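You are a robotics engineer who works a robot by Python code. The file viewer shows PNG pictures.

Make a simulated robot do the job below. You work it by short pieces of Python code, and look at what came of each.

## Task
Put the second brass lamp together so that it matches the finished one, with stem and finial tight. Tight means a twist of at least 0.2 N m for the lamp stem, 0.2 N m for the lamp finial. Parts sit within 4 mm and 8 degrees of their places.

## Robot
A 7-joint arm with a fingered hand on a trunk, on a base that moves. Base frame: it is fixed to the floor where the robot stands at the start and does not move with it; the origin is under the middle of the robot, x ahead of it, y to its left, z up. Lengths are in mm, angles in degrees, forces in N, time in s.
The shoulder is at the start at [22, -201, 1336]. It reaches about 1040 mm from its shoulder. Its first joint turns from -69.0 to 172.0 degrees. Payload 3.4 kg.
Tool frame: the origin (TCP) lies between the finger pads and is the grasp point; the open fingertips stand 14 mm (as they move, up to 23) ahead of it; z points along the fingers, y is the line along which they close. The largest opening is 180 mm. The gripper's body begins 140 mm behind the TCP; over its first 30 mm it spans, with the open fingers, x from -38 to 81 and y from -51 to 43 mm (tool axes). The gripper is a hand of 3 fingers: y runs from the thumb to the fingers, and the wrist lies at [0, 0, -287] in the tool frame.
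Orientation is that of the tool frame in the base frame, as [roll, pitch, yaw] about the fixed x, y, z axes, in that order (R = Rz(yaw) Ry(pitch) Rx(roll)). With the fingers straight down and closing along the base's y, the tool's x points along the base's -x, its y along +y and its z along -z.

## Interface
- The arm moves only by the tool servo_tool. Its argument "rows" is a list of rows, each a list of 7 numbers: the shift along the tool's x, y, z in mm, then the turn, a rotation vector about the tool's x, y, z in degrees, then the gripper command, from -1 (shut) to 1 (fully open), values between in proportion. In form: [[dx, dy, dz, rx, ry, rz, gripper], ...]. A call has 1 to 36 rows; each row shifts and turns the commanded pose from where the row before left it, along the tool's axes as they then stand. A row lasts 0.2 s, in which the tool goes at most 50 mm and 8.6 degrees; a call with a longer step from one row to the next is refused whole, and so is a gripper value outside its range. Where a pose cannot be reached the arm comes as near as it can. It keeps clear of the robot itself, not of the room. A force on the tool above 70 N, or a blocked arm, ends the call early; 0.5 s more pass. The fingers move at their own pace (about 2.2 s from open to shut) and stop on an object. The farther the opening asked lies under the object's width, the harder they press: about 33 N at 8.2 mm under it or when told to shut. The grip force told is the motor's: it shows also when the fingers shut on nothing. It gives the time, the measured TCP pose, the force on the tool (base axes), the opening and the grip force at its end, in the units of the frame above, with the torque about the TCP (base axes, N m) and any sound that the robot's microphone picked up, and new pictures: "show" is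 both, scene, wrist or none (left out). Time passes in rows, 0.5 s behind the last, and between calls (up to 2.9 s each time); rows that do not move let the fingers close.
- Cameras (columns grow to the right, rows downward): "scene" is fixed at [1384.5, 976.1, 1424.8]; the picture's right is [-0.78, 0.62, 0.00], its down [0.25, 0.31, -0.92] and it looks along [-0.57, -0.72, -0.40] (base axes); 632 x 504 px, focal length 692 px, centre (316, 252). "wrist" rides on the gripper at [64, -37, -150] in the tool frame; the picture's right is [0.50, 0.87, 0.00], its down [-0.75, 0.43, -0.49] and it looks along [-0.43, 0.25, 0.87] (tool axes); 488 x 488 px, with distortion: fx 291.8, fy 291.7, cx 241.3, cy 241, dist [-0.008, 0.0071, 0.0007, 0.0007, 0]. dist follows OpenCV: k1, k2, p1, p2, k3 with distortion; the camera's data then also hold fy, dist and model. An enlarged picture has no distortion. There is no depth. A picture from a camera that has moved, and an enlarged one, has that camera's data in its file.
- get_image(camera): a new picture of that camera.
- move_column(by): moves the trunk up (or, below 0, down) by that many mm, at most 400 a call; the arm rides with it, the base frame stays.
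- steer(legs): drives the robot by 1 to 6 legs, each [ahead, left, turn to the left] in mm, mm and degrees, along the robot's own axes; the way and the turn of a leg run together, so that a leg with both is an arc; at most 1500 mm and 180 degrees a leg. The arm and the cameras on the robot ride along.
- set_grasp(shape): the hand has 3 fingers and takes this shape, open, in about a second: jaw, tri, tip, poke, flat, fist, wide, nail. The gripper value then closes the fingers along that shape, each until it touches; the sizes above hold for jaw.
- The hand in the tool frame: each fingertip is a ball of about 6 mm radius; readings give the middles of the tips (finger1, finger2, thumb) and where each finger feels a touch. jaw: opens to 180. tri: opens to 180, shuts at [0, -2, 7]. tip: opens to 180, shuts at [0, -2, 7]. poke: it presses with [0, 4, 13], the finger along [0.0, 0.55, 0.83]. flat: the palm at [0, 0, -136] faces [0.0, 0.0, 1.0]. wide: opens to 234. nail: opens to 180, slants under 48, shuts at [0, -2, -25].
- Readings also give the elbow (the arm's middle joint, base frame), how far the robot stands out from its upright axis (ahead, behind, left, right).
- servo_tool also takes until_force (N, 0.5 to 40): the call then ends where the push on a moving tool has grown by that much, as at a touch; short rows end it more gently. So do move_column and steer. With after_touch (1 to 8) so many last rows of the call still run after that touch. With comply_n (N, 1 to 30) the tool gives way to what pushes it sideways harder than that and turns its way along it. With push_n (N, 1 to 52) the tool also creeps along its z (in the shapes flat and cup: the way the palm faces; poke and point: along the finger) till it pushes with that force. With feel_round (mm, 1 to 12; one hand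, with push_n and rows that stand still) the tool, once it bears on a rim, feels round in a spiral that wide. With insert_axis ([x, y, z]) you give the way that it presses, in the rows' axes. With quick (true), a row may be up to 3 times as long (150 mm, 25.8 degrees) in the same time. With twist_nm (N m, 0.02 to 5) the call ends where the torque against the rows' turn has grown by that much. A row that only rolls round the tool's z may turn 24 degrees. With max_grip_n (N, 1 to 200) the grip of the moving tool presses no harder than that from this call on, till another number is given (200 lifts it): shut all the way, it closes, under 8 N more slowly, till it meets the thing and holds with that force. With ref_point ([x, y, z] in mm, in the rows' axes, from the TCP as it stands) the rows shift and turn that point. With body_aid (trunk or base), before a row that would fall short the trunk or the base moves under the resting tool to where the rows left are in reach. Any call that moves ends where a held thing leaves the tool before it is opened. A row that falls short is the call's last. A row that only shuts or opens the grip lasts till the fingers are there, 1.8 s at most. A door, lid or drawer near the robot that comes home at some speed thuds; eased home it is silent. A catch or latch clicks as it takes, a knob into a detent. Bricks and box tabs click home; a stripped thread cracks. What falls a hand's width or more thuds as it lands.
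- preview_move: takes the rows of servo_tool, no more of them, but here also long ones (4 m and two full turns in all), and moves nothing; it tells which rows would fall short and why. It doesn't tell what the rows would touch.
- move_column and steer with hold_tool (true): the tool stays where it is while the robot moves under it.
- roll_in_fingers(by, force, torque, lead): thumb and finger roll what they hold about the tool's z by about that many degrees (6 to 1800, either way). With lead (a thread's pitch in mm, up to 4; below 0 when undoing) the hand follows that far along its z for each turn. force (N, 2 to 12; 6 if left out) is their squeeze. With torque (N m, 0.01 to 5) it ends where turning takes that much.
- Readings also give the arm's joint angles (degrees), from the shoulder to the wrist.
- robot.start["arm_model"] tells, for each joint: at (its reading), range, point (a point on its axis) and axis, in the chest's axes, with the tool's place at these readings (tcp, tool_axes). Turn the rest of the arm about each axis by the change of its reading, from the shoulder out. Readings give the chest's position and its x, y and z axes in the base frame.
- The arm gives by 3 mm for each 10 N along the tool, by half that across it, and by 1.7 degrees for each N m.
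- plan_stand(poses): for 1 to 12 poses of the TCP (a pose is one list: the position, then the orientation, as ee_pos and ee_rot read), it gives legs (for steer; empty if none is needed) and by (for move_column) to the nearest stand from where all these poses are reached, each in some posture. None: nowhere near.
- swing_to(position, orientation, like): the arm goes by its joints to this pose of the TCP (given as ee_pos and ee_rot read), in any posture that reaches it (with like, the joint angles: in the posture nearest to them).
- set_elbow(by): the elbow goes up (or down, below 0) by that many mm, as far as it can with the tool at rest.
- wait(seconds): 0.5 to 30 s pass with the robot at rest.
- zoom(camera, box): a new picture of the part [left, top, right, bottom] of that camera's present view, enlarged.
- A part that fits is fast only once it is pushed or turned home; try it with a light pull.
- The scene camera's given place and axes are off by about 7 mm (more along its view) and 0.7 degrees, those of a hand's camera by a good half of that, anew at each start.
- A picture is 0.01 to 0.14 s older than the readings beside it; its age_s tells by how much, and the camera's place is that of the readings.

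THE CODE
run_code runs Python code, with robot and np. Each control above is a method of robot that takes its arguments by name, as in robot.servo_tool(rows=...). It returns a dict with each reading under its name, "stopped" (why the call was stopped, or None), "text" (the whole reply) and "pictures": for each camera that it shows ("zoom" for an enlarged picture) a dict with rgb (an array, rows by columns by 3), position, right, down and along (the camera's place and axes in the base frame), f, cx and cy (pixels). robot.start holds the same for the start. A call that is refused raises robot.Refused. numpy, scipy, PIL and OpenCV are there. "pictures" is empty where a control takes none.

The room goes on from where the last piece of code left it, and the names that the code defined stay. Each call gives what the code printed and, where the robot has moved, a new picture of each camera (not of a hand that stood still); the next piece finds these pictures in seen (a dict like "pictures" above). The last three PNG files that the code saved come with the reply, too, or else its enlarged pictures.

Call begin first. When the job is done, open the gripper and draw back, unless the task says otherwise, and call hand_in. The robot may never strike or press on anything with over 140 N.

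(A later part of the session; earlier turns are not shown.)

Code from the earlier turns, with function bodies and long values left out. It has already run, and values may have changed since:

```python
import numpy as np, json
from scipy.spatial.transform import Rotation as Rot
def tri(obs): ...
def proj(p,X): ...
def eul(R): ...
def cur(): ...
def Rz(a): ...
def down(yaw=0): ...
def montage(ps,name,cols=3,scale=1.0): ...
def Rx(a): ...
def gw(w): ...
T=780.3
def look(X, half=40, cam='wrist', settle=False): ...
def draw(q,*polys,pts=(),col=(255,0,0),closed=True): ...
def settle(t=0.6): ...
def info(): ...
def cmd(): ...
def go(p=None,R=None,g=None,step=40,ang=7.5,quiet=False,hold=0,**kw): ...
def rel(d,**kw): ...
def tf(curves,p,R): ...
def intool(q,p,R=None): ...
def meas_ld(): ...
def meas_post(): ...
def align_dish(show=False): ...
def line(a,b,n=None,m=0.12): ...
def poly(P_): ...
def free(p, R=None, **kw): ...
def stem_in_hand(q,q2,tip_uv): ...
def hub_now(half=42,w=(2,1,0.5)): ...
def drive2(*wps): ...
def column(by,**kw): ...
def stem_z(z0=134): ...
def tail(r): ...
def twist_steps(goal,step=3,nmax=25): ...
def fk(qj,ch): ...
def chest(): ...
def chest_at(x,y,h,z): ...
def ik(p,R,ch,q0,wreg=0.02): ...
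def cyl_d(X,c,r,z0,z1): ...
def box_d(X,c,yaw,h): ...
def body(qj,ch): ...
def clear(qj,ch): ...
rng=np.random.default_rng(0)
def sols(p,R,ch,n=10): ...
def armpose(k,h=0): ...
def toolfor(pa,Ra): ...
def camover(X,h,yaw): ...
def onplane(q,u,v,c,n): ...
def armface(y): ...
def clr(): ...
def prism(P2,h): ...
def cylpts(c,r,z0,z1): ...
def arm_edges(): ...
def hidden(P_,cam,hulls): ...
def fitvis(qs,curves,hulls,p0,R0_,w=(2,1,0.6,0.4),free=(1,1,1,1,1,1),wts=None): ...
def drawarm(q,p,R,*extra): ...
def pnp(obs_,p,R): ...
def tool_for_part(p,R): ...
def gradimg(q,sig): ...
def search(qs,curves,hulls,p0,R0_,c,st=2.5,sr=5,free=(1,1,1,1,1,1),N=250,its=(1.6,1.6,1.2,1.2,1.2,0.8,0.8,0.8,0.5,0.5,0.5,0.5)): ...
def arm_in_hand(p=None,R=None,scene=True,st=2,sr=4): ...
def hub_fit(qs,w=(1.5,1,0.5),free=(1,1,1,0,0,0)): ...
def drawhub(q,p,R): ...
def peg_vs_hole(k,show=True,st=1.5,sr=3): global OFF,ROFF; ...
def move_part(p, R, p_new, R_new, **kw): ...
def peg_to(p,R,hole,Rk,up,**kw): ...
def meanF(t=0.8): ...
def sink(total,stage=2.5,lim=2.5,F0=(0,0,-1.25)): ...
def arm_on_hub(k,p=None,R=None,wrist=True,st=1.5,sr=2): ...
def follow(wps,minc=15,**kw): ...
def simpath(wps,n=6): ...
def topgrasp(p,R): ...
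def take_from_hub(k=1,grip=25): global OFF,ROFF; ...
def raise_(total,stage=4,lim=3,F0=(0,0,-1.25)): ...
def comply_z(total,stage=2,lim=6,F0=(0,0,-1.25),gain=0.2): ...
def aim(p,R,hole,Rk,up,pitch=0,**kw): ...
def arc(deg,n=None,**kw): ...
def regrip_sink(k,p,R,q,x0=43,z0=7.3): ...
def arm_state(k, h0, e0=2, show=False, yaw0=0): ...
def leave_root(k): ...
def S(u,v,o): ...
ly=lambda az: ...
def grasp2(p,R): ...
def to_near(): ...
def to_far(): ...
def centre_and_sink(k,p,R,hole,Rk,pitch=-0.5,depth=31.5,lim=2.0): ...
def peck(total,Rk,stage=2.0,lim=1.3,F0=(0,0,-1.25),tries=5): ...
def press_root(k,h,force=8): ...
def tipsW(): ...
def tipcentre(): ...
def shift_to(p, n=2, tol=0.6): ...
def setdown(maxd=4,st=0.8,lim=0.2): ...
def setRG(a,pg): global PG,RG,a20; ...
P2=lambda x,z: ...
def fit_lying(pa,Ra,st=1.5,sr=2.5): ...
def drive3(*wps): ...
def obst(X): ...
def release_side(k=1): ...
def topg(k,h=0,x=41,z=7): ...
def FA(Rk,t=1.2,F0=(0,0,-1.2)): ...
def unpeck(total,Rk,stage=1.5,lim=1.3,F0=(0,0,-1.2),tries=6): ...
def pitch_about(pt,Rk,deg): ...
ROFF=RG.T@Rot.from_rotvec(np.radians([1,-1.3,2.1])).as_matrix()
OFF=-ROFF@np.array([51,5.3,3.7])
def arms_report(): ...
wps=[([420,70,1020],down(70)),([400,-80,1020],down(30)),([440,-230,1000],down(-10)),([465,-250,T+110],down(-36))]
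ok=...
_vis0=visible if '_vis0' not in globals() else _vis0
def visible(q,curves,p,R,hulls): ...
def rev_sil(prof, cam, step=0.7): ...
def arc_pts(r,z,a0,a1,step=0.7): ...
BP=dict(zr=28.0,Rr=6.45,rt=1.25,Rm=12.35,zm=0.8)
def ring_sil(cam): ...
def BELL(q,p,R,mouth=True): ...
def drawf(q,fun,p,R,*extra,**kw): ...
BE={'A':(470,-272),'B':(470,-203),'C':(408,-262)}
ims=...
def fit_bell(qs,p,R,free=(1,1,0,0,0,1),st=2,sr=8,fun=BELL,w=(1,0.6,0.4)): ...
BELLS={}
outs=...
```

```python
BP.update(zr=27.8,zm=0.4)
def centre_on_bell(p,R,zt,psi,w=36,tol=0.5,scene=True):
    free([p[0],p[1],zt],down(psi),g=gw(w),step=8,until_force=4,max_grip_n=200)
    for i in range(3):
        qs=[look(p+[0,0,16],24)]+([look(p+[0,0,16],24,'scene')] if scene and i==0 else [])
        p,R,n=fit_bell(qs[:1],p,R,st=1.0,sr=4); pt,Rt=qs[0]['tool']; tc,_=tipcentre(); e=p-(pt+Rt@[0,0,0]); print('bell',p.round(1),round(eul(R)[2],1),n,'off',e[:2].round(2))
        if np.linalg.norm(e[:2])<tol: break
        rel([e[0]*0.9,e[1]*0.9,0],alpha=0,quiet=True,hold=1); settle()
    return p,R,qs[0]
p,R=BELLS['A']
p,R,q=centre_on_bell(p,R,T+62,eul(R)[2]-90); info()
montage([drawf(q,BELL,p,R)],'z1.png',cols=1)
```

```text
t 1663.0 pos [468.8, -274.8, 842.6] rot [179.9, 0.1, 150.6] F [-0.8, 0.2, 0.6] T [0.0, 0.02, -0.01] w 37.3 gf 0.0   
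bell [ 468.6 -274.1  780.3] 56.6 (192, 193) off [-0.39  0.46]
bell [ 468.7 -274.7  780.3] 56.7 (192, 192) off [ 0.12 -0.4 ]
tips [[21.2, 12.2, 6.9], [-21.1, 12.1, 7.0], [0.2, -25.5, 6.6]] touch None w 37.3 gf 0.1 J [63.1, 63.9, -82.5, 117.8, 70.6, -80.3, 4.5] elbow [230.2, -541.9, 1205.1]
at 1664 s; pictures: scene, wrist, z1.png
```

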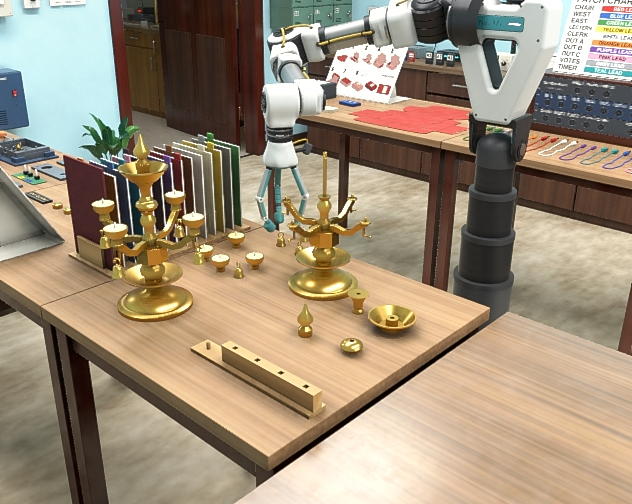

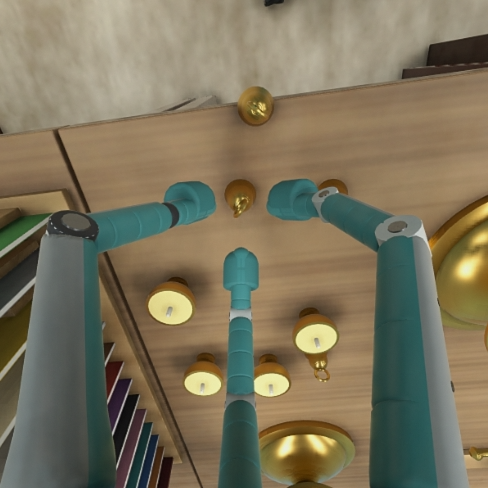

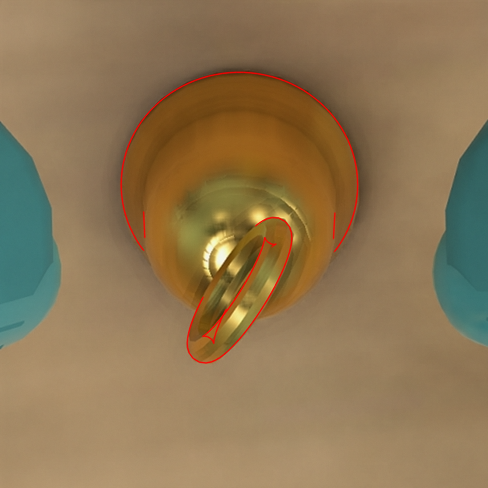

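```python
def grab_bell(p,R,psi,zb=9.5):
    pc=cmd()[0]; dz=T+zb+7-cur()[0][2]
    r=go(pc+[0,0,dz+14],down(psi),step=4,until_force=3.5,alpha=0,hold=2,quiet=True); settle()
    if r['stopped']: return False
    q=look(p+[0,0,16],24); p,R,n=fit_bell([q],p,R,st=0.8,sr=3); e=p-q['tool'][0]; print('off',e.round(2),n)
    r=rel([0.8*e[0],0.8*e[1],0],alpha=0,quiet=True); r=rel([0,0,T+zb+7-cur()[0][2]],step=2,until_force=3.2,alpha=0,hold=2)
    if r['stopped']: return False
    for w in (26,21,12):
        r=go(g=gw(w),hold=3,alpha=0,quiet=True,max_grip_n=8); print(w,r['width'],r['grasp_force'],r['fingertips'],r.get('touch'))
    return True
def bell_in_hand(scene=True,st=1.0,sr=4,show=True):
    global OFF,ROFF
    pt,Rt=cur(); p,R=pt+Rt@OFF,Rt@ROFF
    qs=[look(p+[0,0,18],22)]+([look(p+[0,0,18],22,'scene')] if scene else [])
    p,R,n=fit_bell(qs,p,R,free=(1,1,1,1,1,1) if scene else (1,1,0,0,0,1),st=st,sr=sr)
    OFF,ROFF=intool(qs[0],p,R); ring=p+R@[0,0,BP['zr']]
    print('bell in tool',OFF.round(1),'ring in tool',(OFF+ROFF@[0,0,BP['zr']]).round(2),'world rot',eul(R).round(1),n)
    if show: montage([drawf(x,BELL,p,R) for x in qs],'z1.png',cols=2)
    return p,R,qs
psi=eul(R)[2]-90
if grab_bell(p,R,psi):
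    pt,Rt=cur(); OFF,ROFF=Rt.T@(p-pt),Rt.T@R
    r=rel([0,0,25],step=3,alpha=0,hold=3); print(r.get('mean force')); info()
    p,R,qs=bell_in_hand()
```

```text
off [  0.86  -0.78 -32.02] (190, 193)
t 1669.5 pos [468.0, -274.0, 797.5] rot [-179.9, -0.2, 146.6] F [0.0, -0.1, -0.6] T [-0.01, 0.0, -0.02] w 37.3 gf 0.2   
26 27.1 0.1 [[15.9, 10.4, 7.3], [-17.0, 9.6, 7.1], [-0.4, -20.0, 7.1]] None
21 22.4 0.1 [[13.6, 9.0, 6.8], [-14.4, 8.0, 7.4], [0.2, -17.3, 6.9]] None
12 19.1 7.9 [[12.2, 6.1, 6.2], [-11.7, 6.9, 7.3], [0.4, -13.0, 6.0]] [[8.3, 5.0, 7.1], [-8.1, 4.8, 7.6], [0.1, -8.7, 7.0]]
t 1676.3 pos [467.6, -274.5, 822.2] rot [-179.9, -0.2, 146.6] F [-0.7, -0.6, 0.3] T [0.02, 0.0, 0.0] w 19.0 gf 8.7   
[0.01, -0.04, 0.01]
tips [[12.2, 6.1, 6.2], [-11.3, 5.1, 6.0], [0.4, -13.0, 6.0]] touch [[8.1, 5.4, 7.2], [-7.9, 5.2, 7.9], [-0.4, -9.1, 7.5]] w 19.0 gf 8.7 J [62.1, 63.2, -83.8, 116.1, 69.5, -78.4, 8.1] elbow [232.3, -543.5, 1196.9]
bell in tool [-1.2  2.5 18.1] ring in tool [-0.25 -0.49 -9.51] world rot [-2.6 -5.8 65.5] (141, 157)
at 1676 s; pictures: scene, wrist, z1.png
```

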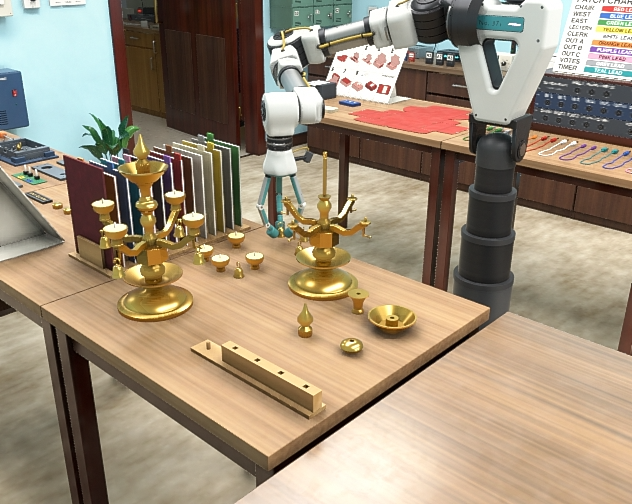

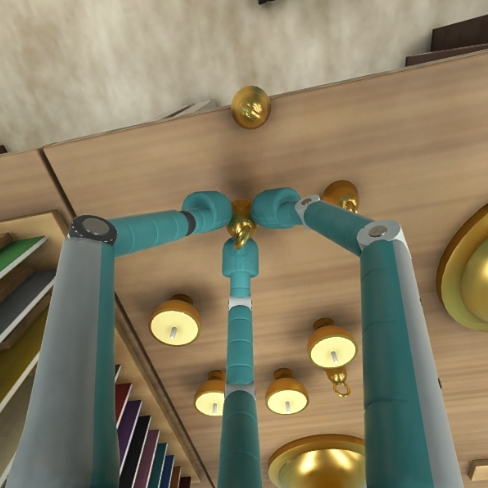

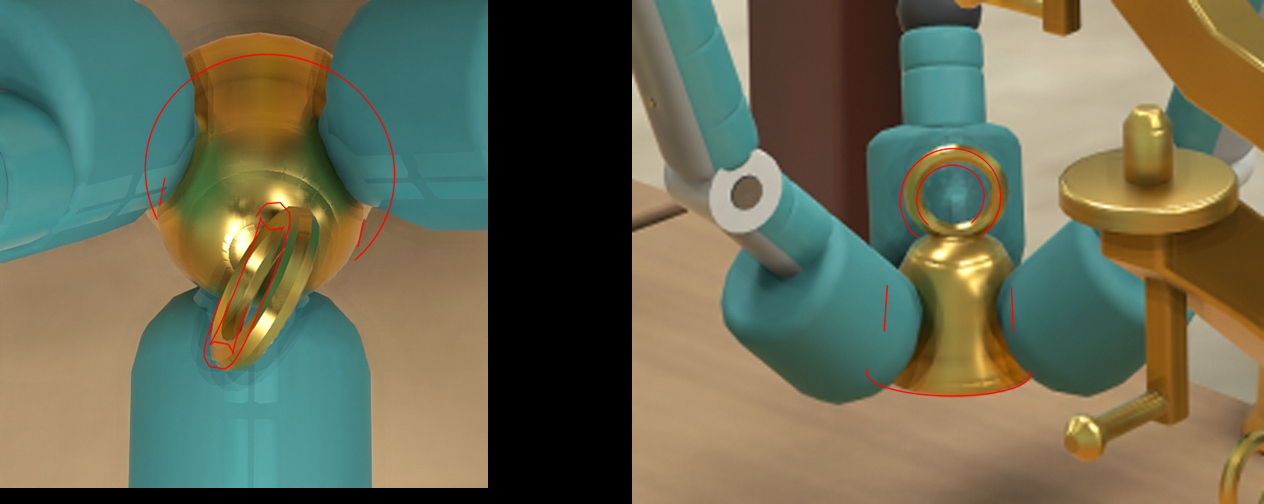

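```python
def BELLH(q,p,R):
    cam=R.T@(np.array(q['position'])-p); a=np.arctan2(cam[1],cam[0]); el=np.arctan2(cam[2]-10,np.hypot(*cam[:2]))
    out=ring_sil(cam)
    if el>0.8:
        # from above: outer silhouette of the ring, shoulder of the body, mouth between the fingers
        out.append(arc_pts(BP['Rm'],BP['zm'],a-0.35,a+0.35,0.4))
    else:
        out.append(arc_pts(BP['Rm'],BP['zm'],a-0.6,a+0.6,0.5))
    return out
def score(qs,fun,p,R,s=0.25):
    tot=0
    for q in qs:
        cv=fun(q,p,R); Pm=np.vstack(cv); Tm=np.vstack([np.gradient(x,axis=0) for x in cv]); sc=q['f']/np.dot(p-q['position'],q['along'])
        key=('G',s)
        if key not in q: q[key]=gradimg(q,max(1,s*sc))
        G=q[key]; a=proj(q,Pm@R.T+p); t=proj(q,(Pm+0.1*Tm)@R.T+p)-a; t/=np.linalg.norm(t,axis=1)[:,None]+1e-9
        i=np.round(a).astype(int); g=G[i[:,1].clip(0,G.shape[0]-1),i[:,0].clip(0,G.shape[1]-1)]
        tot+=np.sqrt(np.maximum(g[:,0]*t[:,1]**2-2*g[:,1]*t[:,0]*t[:,1]+g[:,2]*t[:,0]**2,0)).mean()
    return tot
pt,Rt=qs[0]['tool']; p0=pt+Rt@[0,0,17]; R0b=Rz(56.6); res=[]
for i in range(10):
    Ri=R0b@Rot.from_rotvec(np.radians(rng.normal(0,3,3))).as_matrix(); pi=p0+R0b@[0,0,10]-Ri@[0,0,10]+rng.normal(0,0.5,3)
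    p,R,n=fitvis(qs,BELLH,None,pi,Ri,w=(1.2,0.8,0.5,0.4)); res.append((score(qs,BELLH,p,R),p,R,n))
res.sort(key=lambda x:-x[0])
for s,p,R,n in res[:6]: print(round(s,2),(Rt.T@(p+R@[0,0,27.8]-pt)).round(1),eul(R).round(1),n)
s,p,R,n=res[0]; montage([drawf(x,BELLH,p,R) for x in qs],'z1.png',cols=2)
```

```text
2.08 [  0.7   0.7 -10.2] [ 0.2  1.2 55.8] (127, 130)
2.07 [  0.7   0.7 -10.2] [ 0.3  1.2 55.8] (128, 131)
2.07 [  0.6   0.7 -10.2] [ 0.3  1.3 55.7] (131, 132)
2.07 [  0.7   0.7 -10.2] [ 0.2  1.3 55.8] (131, 131)
2.07 [  0.6   0.7 -10.2] [ 0.4  1.3 55.6] (119, 131)
2.07 [  0.6   0.7 -10.2] [ 0.3  1.3 55.7] (125, 129)
at 1676 s; pictures: z1.png
```

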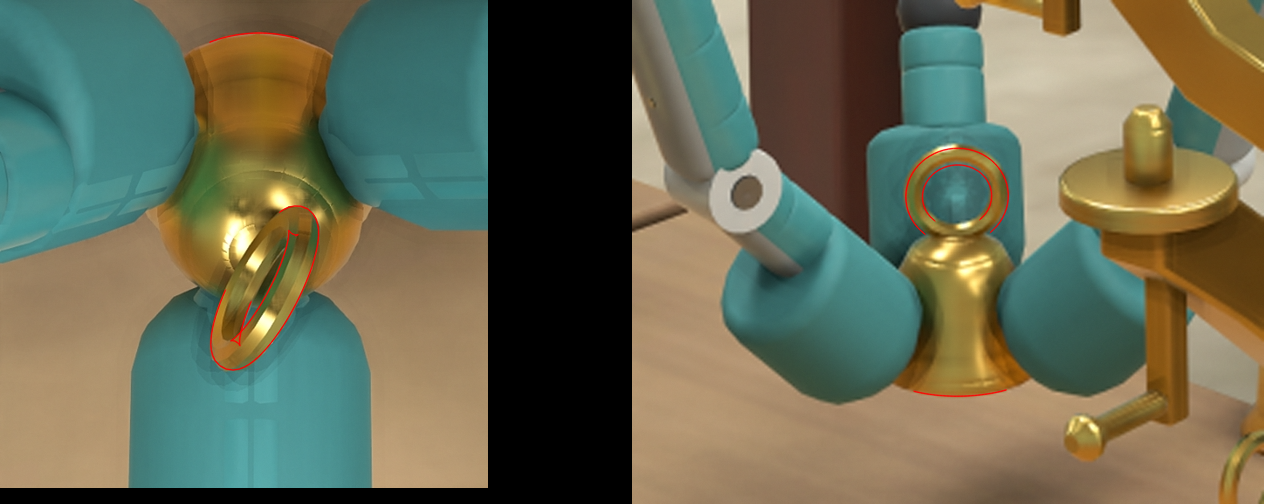

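```python
def bell_in_hand(scene=True,show=True,N=6,sig=3):
    global OFF,ROFF
    pt,Rt=cur(); p0,R0b=pt+Rt@OFF,Rt@ROFF
    qs=[look(p0+[0,0,18],22)]+([look(p0+[0,0,18],22,'scene')] if scene else []); res=[]
    for i in range(N):
        fr=(1,1,1,1,1,1) if scene else (1,1,0,1,1,1)
        Ri=R0b@Rot.from_rotvec(np.radians(rng.normal(0,sig*(i>0),3))).as_matrix(); pi=p0+R0b@[0,0,10]-Ri@[0,0,10]+rng.normal(0,0.4*(i>0),3)*[1,1,0]
        p,R,n=fitvis(qs,BELLH,None,pi,Ri,w=(1.2,0.8,0.5,0.4),free=fr); res.append((score(qs,BELLH,p,R),p,R,n))
    s,p,R,n=max(res,key=lambda x:x[0]); OFF,ROFF=intool(qs[0],p,R)
    print('ring in tool',(OFF+ROFF@[0,0,BP['zr']]).round(2),'world rot',eul(R).round(1),n,round(s,2))
    if show: montage([drawf(x,BELLH,p,R) for x in qs],'z1.png',cols=2)
    return p,R,qs
OFF,ROFF=intool(qs[0],p,R)
def ring_tool(): return OFF+ROFF@[0,0,BP['zr']]
def hookpose(k,x,psi,z=9.7,y=0):
    p0,Rk=armpose(k); Rt=down(psi); return p0+Rk@[x,y,z]-Rt@ring_tool(),Rt
r=rel([0,0,60],step=8,quiet=True)
ph_,Rh_=hookpose(0,115,102.5)
ok=follow([([490,-255,1000],down(-20)),([600,-180,1000],down(40)),([ph_[0],ph_[1],1000],down(102.5))])
if ok:
    r=free(ph_,Rh_,step=8,until_force=4); print(clr())
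    p,R,qs=bell_in_hand()
    p0,Rk=armpose(0); qa=look(p0+Rk@[92,0,15],35); qb=look(p0+Rk@[92,0,15],35,'scene')
    montage([draw(drawarm(x,p0,Rk),pts=[p0+Rk@[90.1,0,9.7]]) for x in (qa,qb)],'z2.png',cols=2)
```

```text
sim end [  87.   15.  -82.   61.   83.  -94. -137.] ik err 0.1 worst (88, 'lamp')
t 1686.3 pos [662.1, -12.9, 1001.2] rot [-180.0, 0.2, -77.7] F [0.1, 0.1, 0.2] T [-0.04, 0.0, 0.01] w 19.1 gf 7.3   
[86.2, 15.3, -81.0, 62.1, 82.2, -94.7, -135.8] (105, 'lamp')
t 1691.0 pos [665.6, -13.3, 911.8] rot [-180.0, 0.2, -77.7] F [-0.2, -0.7, -0.1] T [-0.02, -0.01, 0.0] w 19.0 gf 7.9   
(72, 'arm0')
ring in tool [-0.1  -0.25 -9.07] world rot [   1.4   -1.1 -169.6] (123, 136) 1.96
at 1691 s; pictures: scene, wrist, z1.png, z2.png
```

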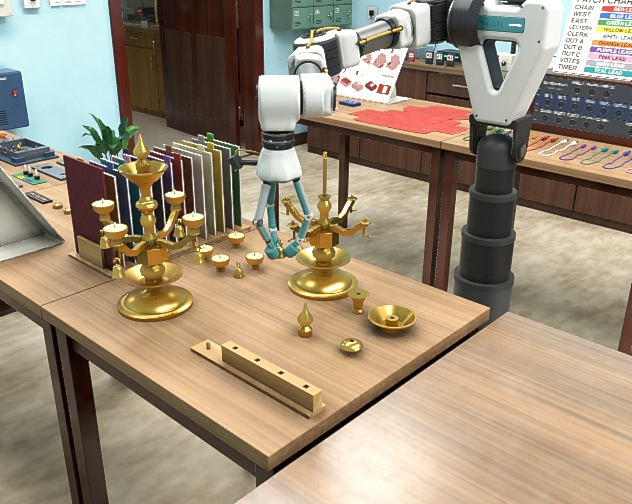

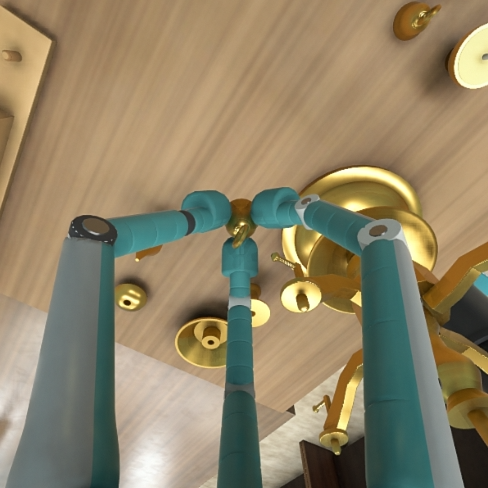

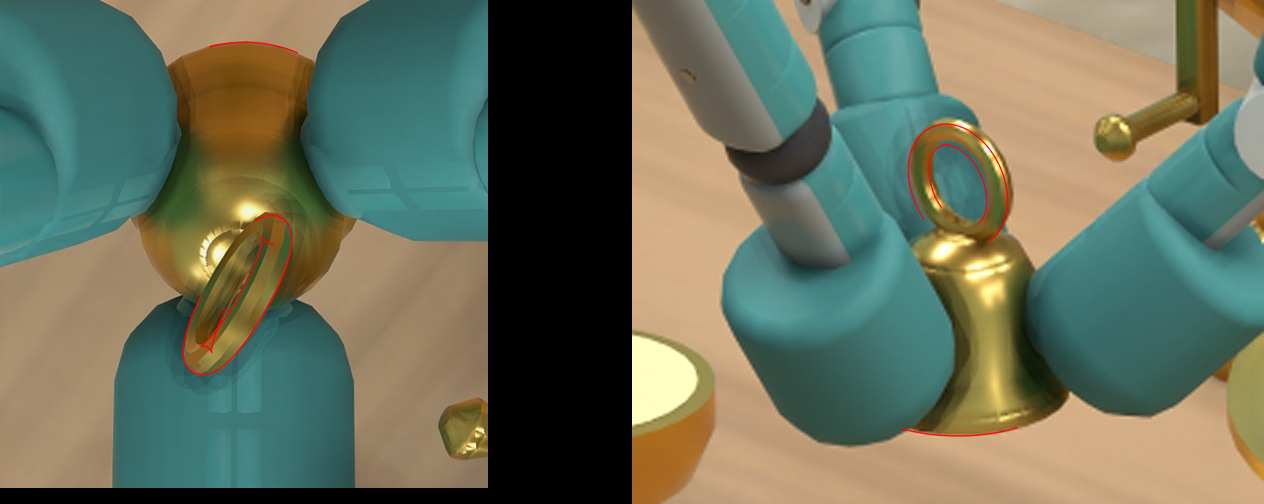

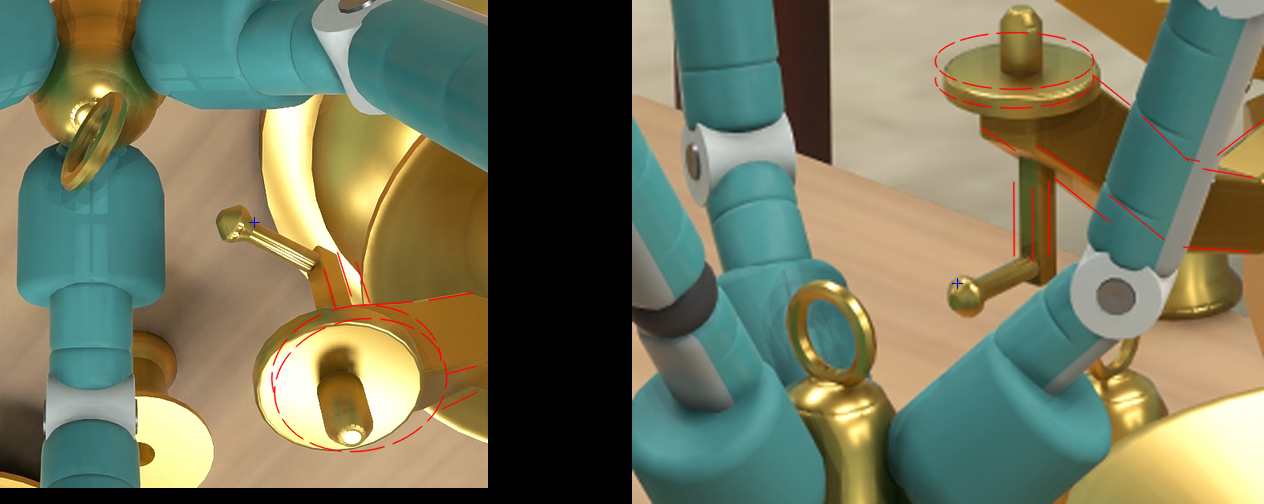

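```python
Xb,e=tri([(qa,234,223),(qb,964.5-632,296)]); print('ball',(Rk.T@(Xb-p0)).round(2),e)
Xr,e=tri([(qa,314,264),(qb,1030-632,267)]); print('root',(Rk.T@(Xr-p0)).round(2),e)
Xs,e=tri([(qa,351,436),(qb,1020-632,8)]); print('seat pin top',(Rk.T@(Xs-p0)).round(2),e)
ring=p+R@[0,0,27.8]; print('ring',(Rk.T@(ring-p0)).round(2))
qa2=look(Xb+Rk@[-6,0,0],13); qb2=look(Xb+Rk@[-6,0,0],13,'scene')
def HOOK(q,p,R):
    # origin at the ball's centre, x outward
    cam=R.T@(np.array(q['position'])-p); v=cam/np.linalg.norm(cam); n=np.cross([1,0,0],v); n/=np.linalg.norm(n); m=np.cross(v,n)
    if m[0]<0: m=-m
    t=np.linspace(-12,-4.5,16)[:,None]*np.array([1.,0,0]); a=np.radians(np.linspace(-120,120,30))[:,None]
    return [t+1.65*n,t-1.65*n,2.75*(np.cos(a)*m+np.sin(a)*n)]
ph,Rh,n=fitvis([qa2,qb2],HOOK,None,Xb,Rk,w=(0.8,0.5,0.3),free=(1,1,1,0,0,0)); print((Rk.T@(ph-p0)).round(2),n)
montage([drawf(x,HOOK,ph,Rh) for x in (qa2,qb2)],'z1.png',cols=2)
```

```text
ball [91.74  2.42  8.7 ] [0.35, 0.35]
root [77.25  2.2   8.57] [0.17, 0.17]
seat pin top [79.25  2.16 47.74] [0.36, 0.36]
ring [117.61   0.46  10.23]
[91.89  2.12  8.62] (113, 113)
at 1691 s; pictures: z1.png
```

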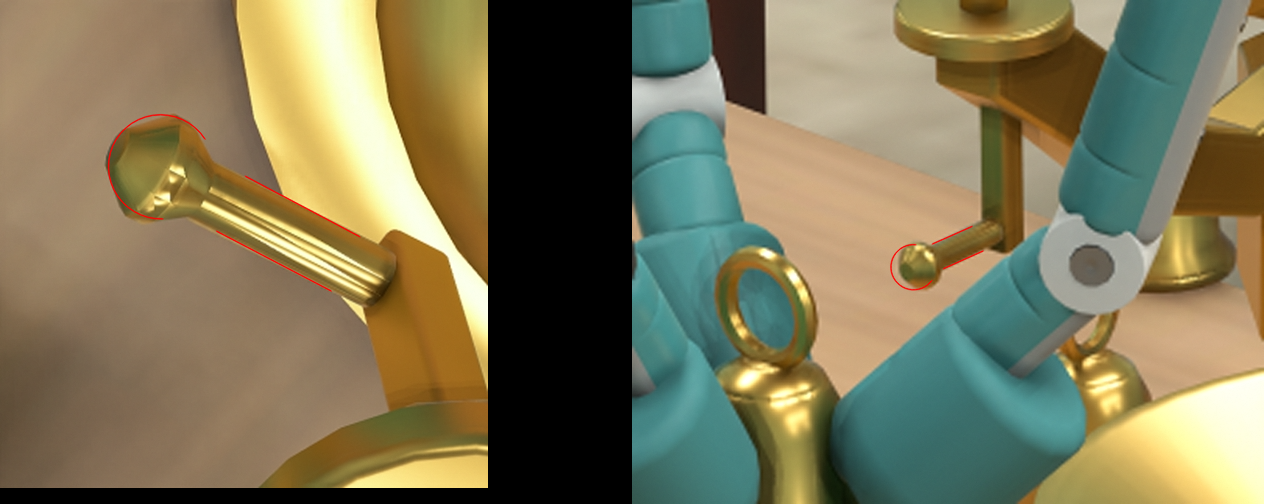

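```python
def hook_fit(X0,Rk,scene=True,st=1.2):
    qs=[look(X0+Rk@[-5,0,0],15)]+([look(X0+Rk@[-5,0,0],15,'scene')] if scene else []); fr=(1,1,1 if scene else 0,0,0,0); res=[]
    for i in range(8):
        ph,Rh,n=fitvis(qs,HOOK,None,X0+rng.normal(0,st*(i>0),3)*fr[:3],Rk,w=(1.2,0.8,0.5,0.3),free=fr); res.append((score(qs,HOOK,ph,Rh),ph,n))
    s,ph,n=max(res,key=lambda x:x[0]); return ph,qs,(round(s,2),n)
def ring_vs_hook(X0,Rk,scene=True,scene_b=None):
    p,R,qs=bell_in_hand(scene=scene if scene_b is None else scene_b,show=False); ph,qh,n=hook_fit(X0,Rk,scene=scene)
    e=Rk.T@(p+R@[0,0,27.8]-ph); print('ring-ball',e.round(2),n)
    montage([drawf(x,BELLH,p,R) for x in qs]+[drawf(x,HOOK,ph,Rk) for x in qh],'z1.png',cols=2,scale=0.8); return e,ph
e=Rk.T@(ring-ph)
r=rel(Rk@(np.array([8,0,0])-e),step=2.5,until_force=3,alpha=0,hold=2); settle()
e,ph=ring_vs_hook(ph,Rk)
```

```text
t 1693.1 pos [648.3, -14.6, 910.2] rot [-180.0, 0.2, -77.8] F [0.0, -0.5, -0.5] T [-0.01, 0.01, -0.01] w 19.1 gf 8.0   
ring in tool [ 0.39 -0.5  -9.67] world rot [   0.3   -0.8 -169.2] (130, 134) 2.22
ring-ball [ 7.87 -0.79 -1.29] (np.float64(2.22), (98, 98))
at 1694 s; pictures: scene, wrist, z1.png
```

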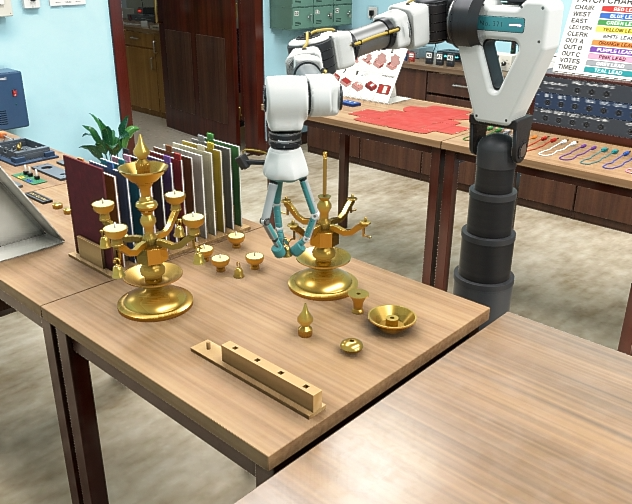

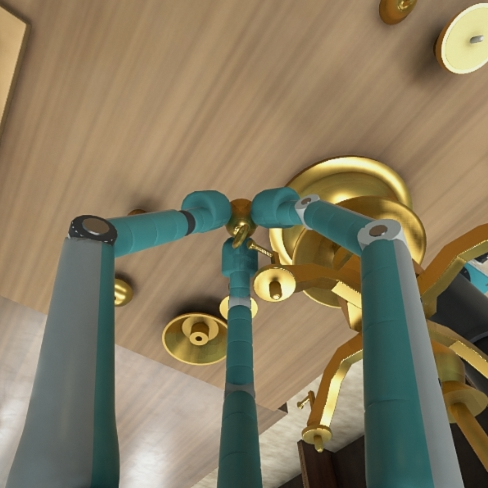

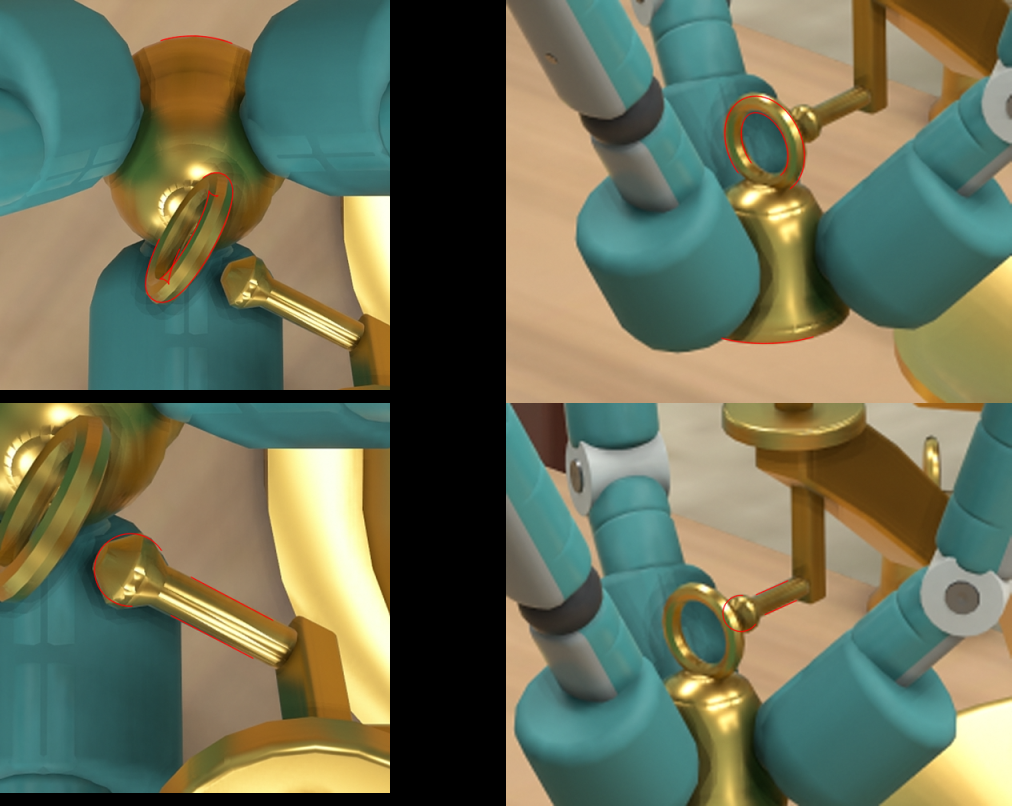

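```python
def slide_on(e,Rk,xg=-7.3,lim=1.2):
    rel(Rk@[0,-e[1]*0.9,-e[2]*0.9],alpha=0,quiet=True,hold=1); x=e[0]
    while x>xg+0.05:
        s_=min(2.6,x-xg); r=rel(Rk@[-s_,0,0],step=1.3,alpha=0,quiet=True,hold=4); x-=s_
        F=Rk.T@np.array(r['mean force']); print(round(x,1),F.round(1),end='; ')
        if np.linalg.norm(F)>lim: print('HIT'); return False
    print(); return True
ok=slide_on(e,Rk); settle()
e,ph2=ring_vs_hook(ph,Rk)
```

```text
5.3 [ 0.2  0.  -0.3]; 2.7 [-0.1 -0.1 -0.3]; 0.1 [ 0.1 -0.1 -0.1]; -2.5 [-0.  -0.2 -0. ]; -5.1 [-0.1  0.1 -0.4]; -7.3 [-0.3 -0.1 -0.6]; 
ring in tool [  0.47  -0.15 -10.15] world rot [   0.2   -0.2 -168.4] (166, 173) 2.1
ring-ball [-7.54  0.63  1.21] (np.float64(1.91), (58, 58))
at 1704 s; pictures: scene, wrist, z1.png
```

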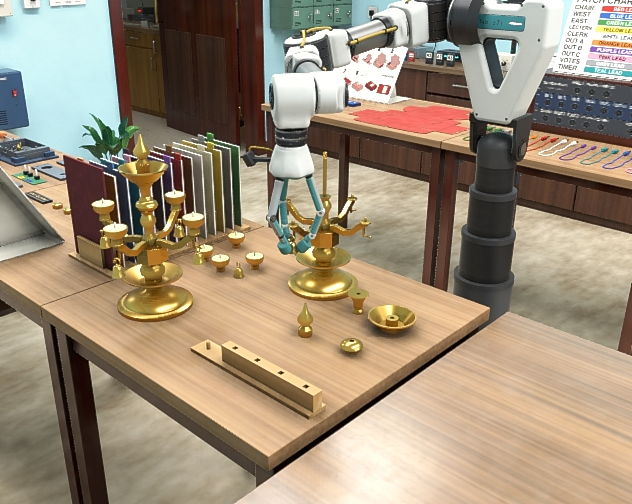

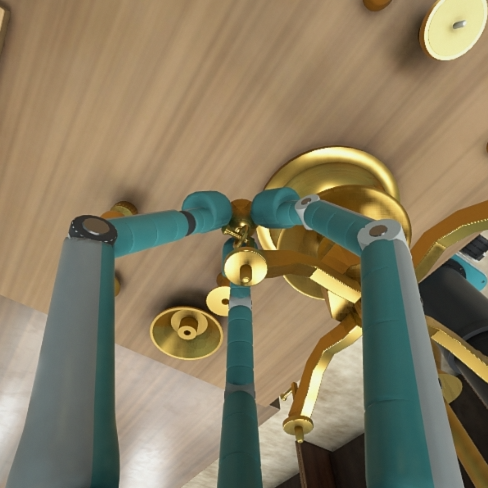

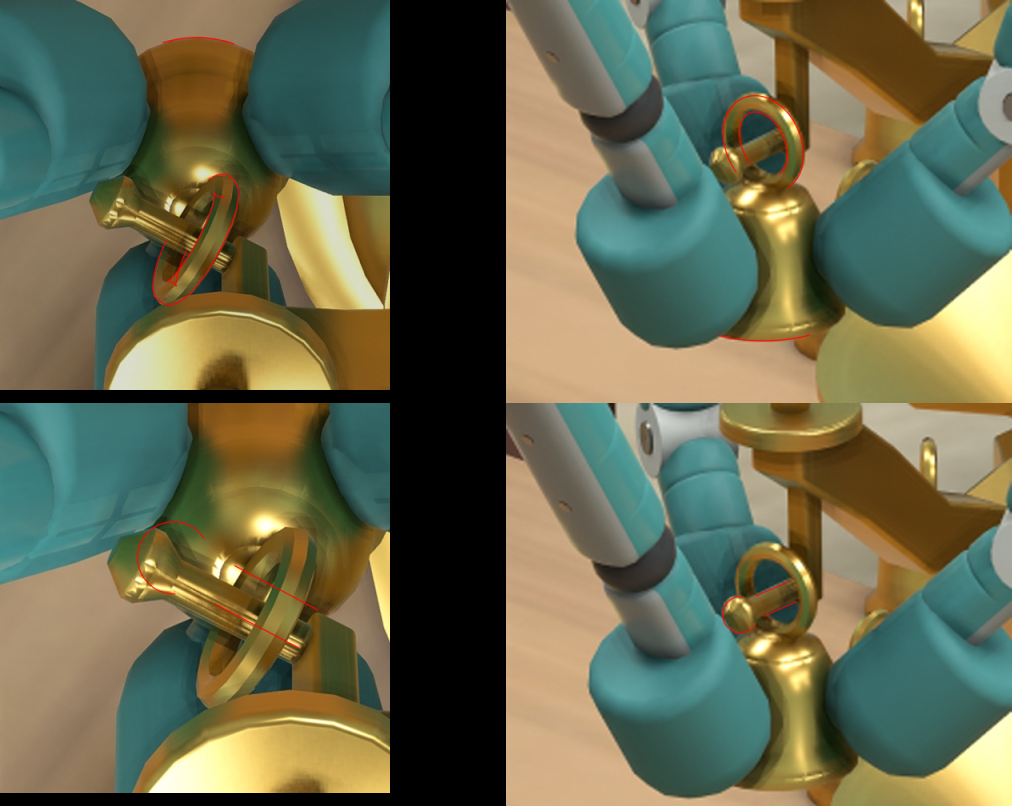

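```python
def ring_vs_hook_w(X0,Rk,show=True):
    # wrist only; heights as known
    p,R,qs=bell_in_hand(scene=False,show=False,sig=1); ph,qh,n=hook_fit(X0,Rk,scene=False,st=1.5)
    e=Rk.T@(p+R@[0,0,27.8]-ph); print('ring-ball (wrist)',e.round(2),n)
    if show: montage([drawf(qs[0],BELLH,p,R),drawf(qh[0],HOOK,ph,Rk),look(X0,22,'scene')],'z1.png',cols=3,scale=0.9)
    return e,ph
e,ph2=ring_vs_hook_w(ph,Rk,show=False)
rel(Rk@[np.clip(-7.3-e[0],-3,3),np.clip(-e[1],-1.5,1.5),0],alpha=0,quiet=True,hold=1)
for i in range(7):
    r=rel([0,0,-0.9],alpha=0,quiet=True,hold=4); F=Rk.T@np.array(r['mean force']); print(F.round(1),end='; ')
    if F[2]>0.5: break
print(i); e,ph2=ring_vs_hook_w(ph,Rk)
```

```text
ring in tool [  0.77  -0.23 -10.76] world rot [   0.2   -0.6 -168.5] (80, 87) 1.04
ring-ball (wrist) [-6.98  0.81  0.79] (np.float64(0.98), (38, 38))
[-0.1  0.2 -0.1]; [0.1 0.2 0. ]; [ 0.3  0.  -0.4]; [-0.1 -0.1 -0. ]; [0.2 0.2 0.3]; [0.  0.  0.4]; [-0.1 -0.2  2.6]; 6
ring in tool [  1.58  -0.17 -10.04] world rot [  -3.2   -1.3 -168.5] (92, 98) 0.94
ring-ball (wrist) [-9.72 -1.57 -4.05] (np.float64(1.04), (40, 40))
at 1712 s; pictures: scene, wrist, z1.png
```

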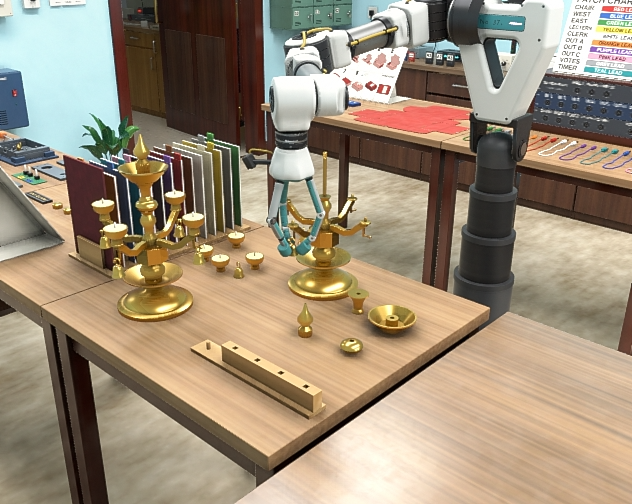

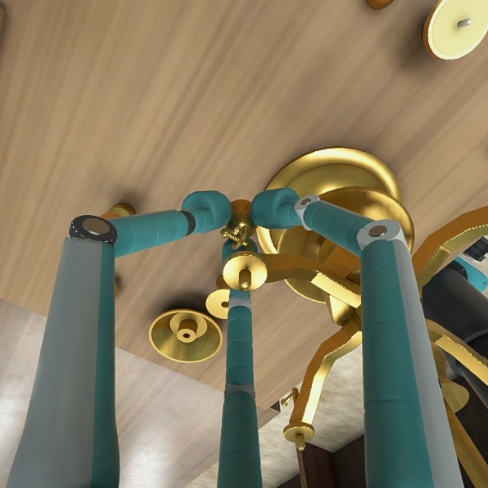

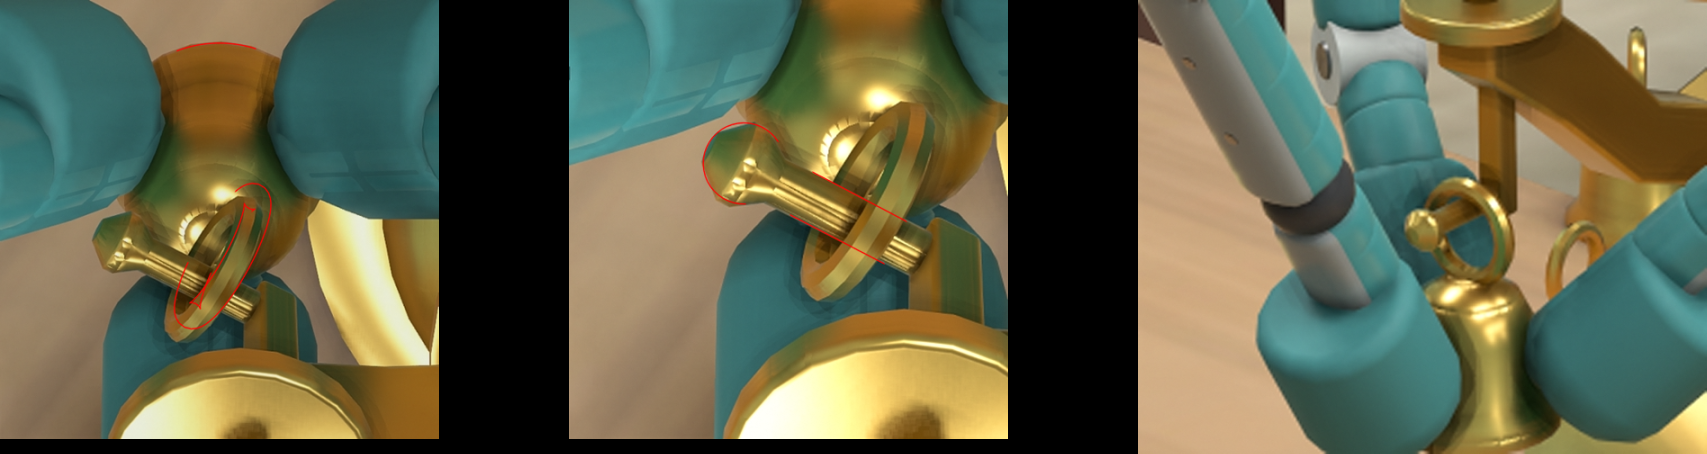

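```python
rel([0,0,1.5],alpha=0,quiet=True,hold=2); rel(Rk@[2.2,0.5,0],alpha=0,quiet=True,hold=2); r=rel([0,0,-0.8],alpha=0,quiet=True,hold=4); print(r['mean force'])
a=look(ph,15)
for w in (17,21,26,42):
    r=go(g=gw(w),hold=3,alpha=0,quiet=True); print(w,r['width'],r['grasp_force'],r.get('touch'),r['mean force'])
settle(2); b=look(ph,15); c=look(ph+[0,0,-8],25,'scene'); montage([a,b,c],'z1.png')
```

```text
[-0.96, 0.01, 2.34]
17 19.2 7.7 [[7.8, 5.1, 7.3], [-7.7, 5.0, 6.6], [-0.2, -9.6, 7.7]] [-0.88, -0.3, 2.73]
21 20.5 0.0 [[9.1, 5.0, 7.8], [-9.4, 4.5, 8.0], [0.2, -8.9, 8.1]] [-0.29, -0.2, 1.92]
26 26.8 0.1 None [-0.11, 0.15, 0.16]
42 43.4 0.0 None [-0.03, 0.2, -0.02]
at 1721 s; pictures: scene, wrist, z1.png
```

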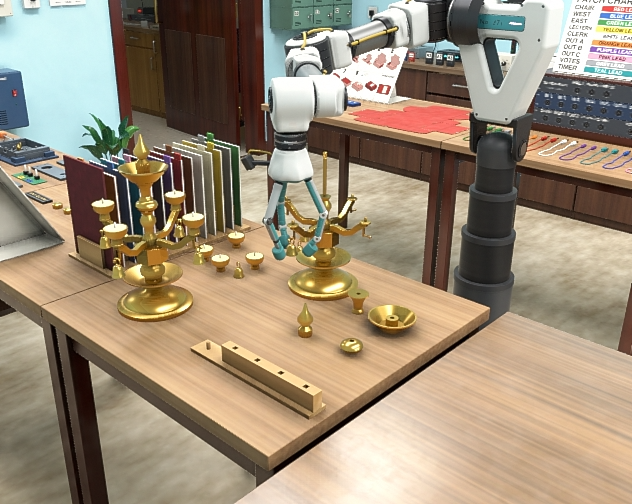

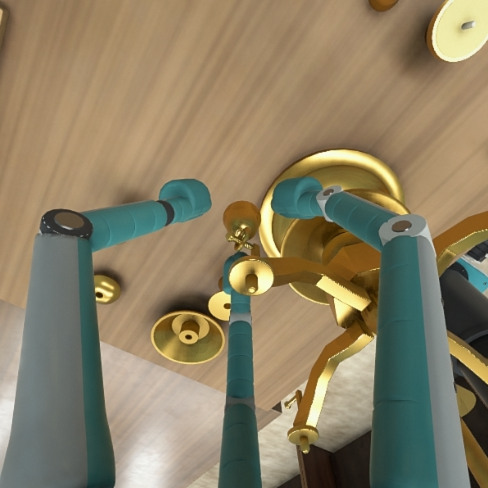

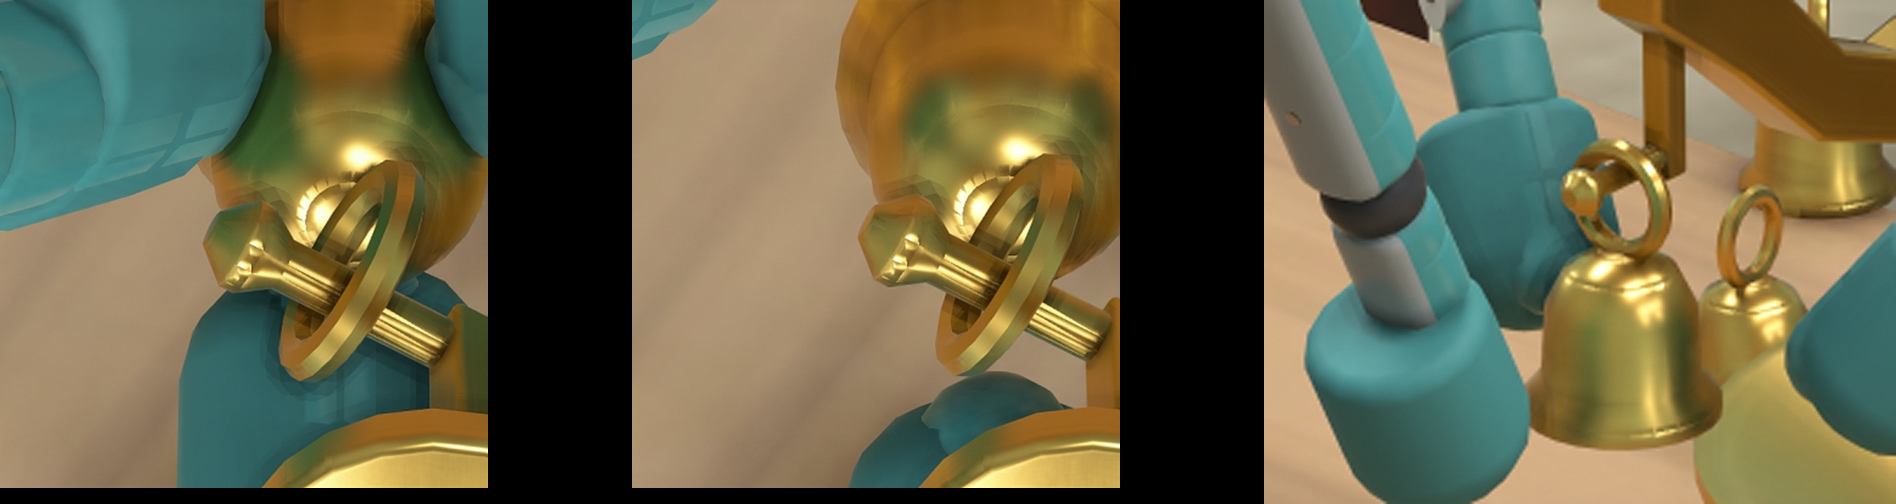

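```python
r=rel(Rk@[2,0,70],step=3,until_force=3,alpha=0)
r=rel(Rk@[25,0,25],step=8,quiet=True)
p,R=BELLS['C']; psi=eul(R)[2]-150
ok=follow([([600,-180,1000],down(50)),([470,-255,980],down(10)),([p[0],p[1],T+100],down(psi))])
if ok:
    p,R,q=centre_on_bell(p,R,T+62,psi); info()
    qs=look(p+[0,0,16],30,'scene'); montage([drawf(q,BELL,p,R),drawf(qs,BELL,p,R)],'z1.png',cols=2)
```

```text
t 1726.6 pos [634.6, -17.1, 975.5] rot [-180.0, 0.2, -77.7] F [0.0, -0.1, 0.4] T [-0.01, 0.01, 0.0] w 43.4 gf 0.2   
sim end [ 62.  71. -81. 131.  71. -82. -13.] ik err 0.1 worst (86, 'lamp')
t 1734.8 pos [404.1, -267.0, 880.2] rot [-179.9, -0.1, 174.2] F [0.3, 0.8, -0.1] T [0.0, 0.03, 0.03] w 43.4 gf 0.0   
[64.7, 69.6, -82.0, 131.5, 72.0, -84.0, -11.6] (124, 'books')
t 1737.3 pos [405.2, -265.3, 843.3] rot [-179.9, -0.1, 174.2] F [0.5, -0.4, 0.0] T [-0.02, 0.0, -0.02] w 35.1 gf 0.1   
bell [ 404.4 -264.2  780.3] 143.9 (192, 199) off [-0.26  1.14]
bell [ 404.5 -265.6  780.3] 143.9 (189, 194) off [-0.55 -0.15]
bell [ 405.9 -265.7  780.3] 144.1 (196, 197) off [0.52 0.23]
tips [[20.4, 11.5, 8.0], [-19.9, 11.6, 7.1], [-0.4, -23.8, 6.8]] touch None w 35.1 gf 0.0 J [60.9, 67.9, -84.5, 128.6, 67.0, -80.2, -11.6] elbow [208.4, -559.4, 1208.4]
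at 1741 s; pictures: scene, wrist, z1.png
```

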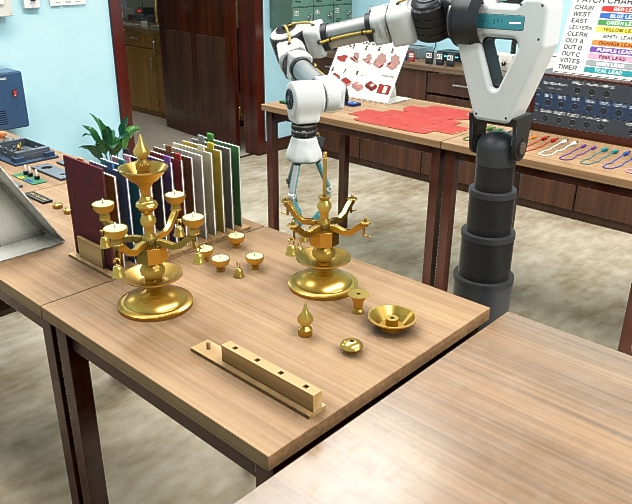

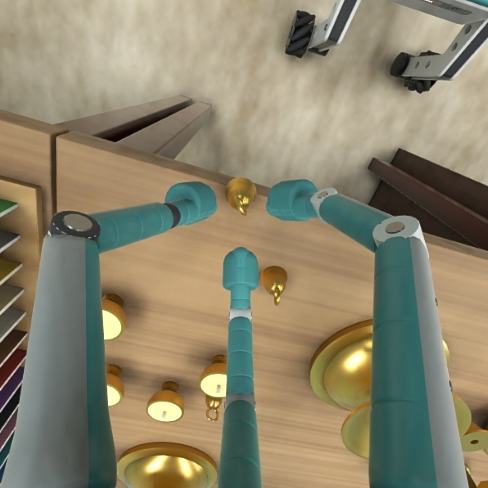

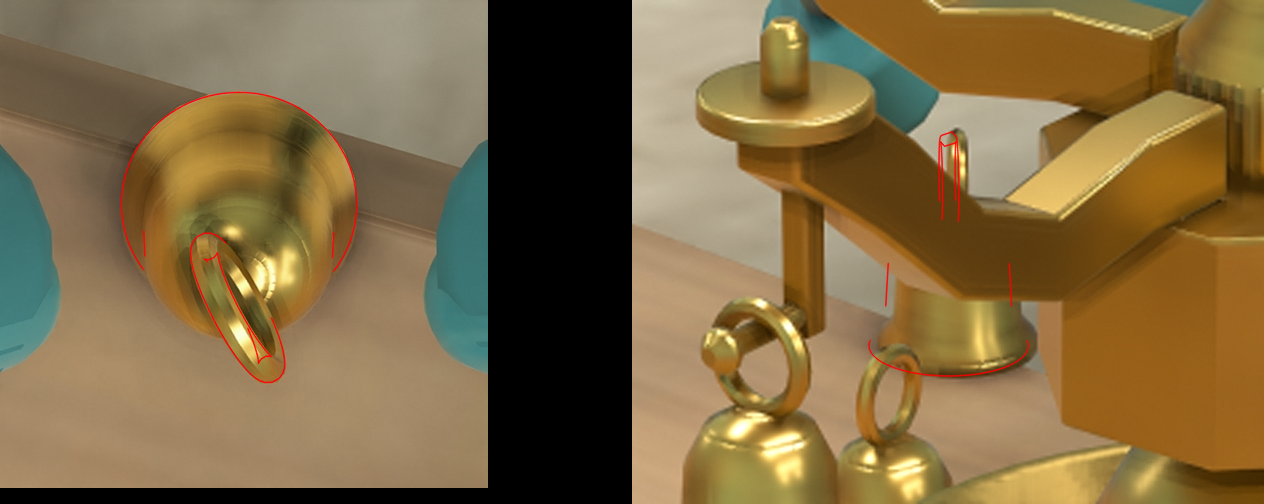

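```python
psi=eul(R)[2]-150; out=np.array([np.cos(np.radians(188.5)),np.sin(np.radians(188.5)),0])
pc=cmd()[0]; r=go(pc+[0,0,T+30-cur()[0][2]],down(psi),step=4,until_force=3.5,alpha=0,hold=2,quiet=True); settle()
for zt in (T+17,T+17):
    q=look(p+[0,0,16],24); p,R,n=fit_bell([q],p,R,st=0.8,sr=3); e=p+0.9*out-q['tool'][0]; print('off',e.round(2),n)
    r=rel([0.8*e[0],0.8*e[1],0],alpha=0,quiet=True); r=rel([0,0,np.clip(zt-cur()[0][2],-15,1)*0.9],step=2,alpha=0,hold=2); settle()
go(g=gw(27),hold=3,alpha=0,quiet=True); settle()
q=look(p+[0,0,16],24); p,R,n=fit_bell([q],p,R,st=0.8,sr=3); e=p-q['tool'][0]; print('bell-tcp',e.round(2),'inward',(-e@out).round(2),n); info()
montage([drawf(q,BELL,p,R)],'z1.png',cols=1)
```

```text
off [ -0.8   -0.43 -27.49] (191, 195)
t 1745.4 pos [405.3, -266.6, 798.0] rot [-179.9, -0.2, 174.2] F [0.9, -0.1, 0.5] T [-0.04, 0.0, 0.01] w 35.1 gf 0.0   
off [ -1.59  -0.32 -18.1 ] (171, 179)
t 1747.2 pos [404.1, -267.5, 797.0] rot [-179.9, -0.1, 174.2] F [0.6, -1.5, 0.5] T [-0.03, 0.02, 0.01] w 35.1 gf 0.0   
bell-tcp [ -0.58  -1.72 -16.83] inward -0.83 (149, 153)
tips [[17.7, 9.3, 6.3], [-17.7, 10.1, 7.7], [0.2, -20.4, 7.1]] touch None w 27.2 gf 0.2 J [56.5, 66.2, -86.5, 124.9, 62.0, -75.9, -11.9] elbow [207.9, -557.9, 1192.3]
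at 1750 s; pictures: scene, wrist, z1.png
```

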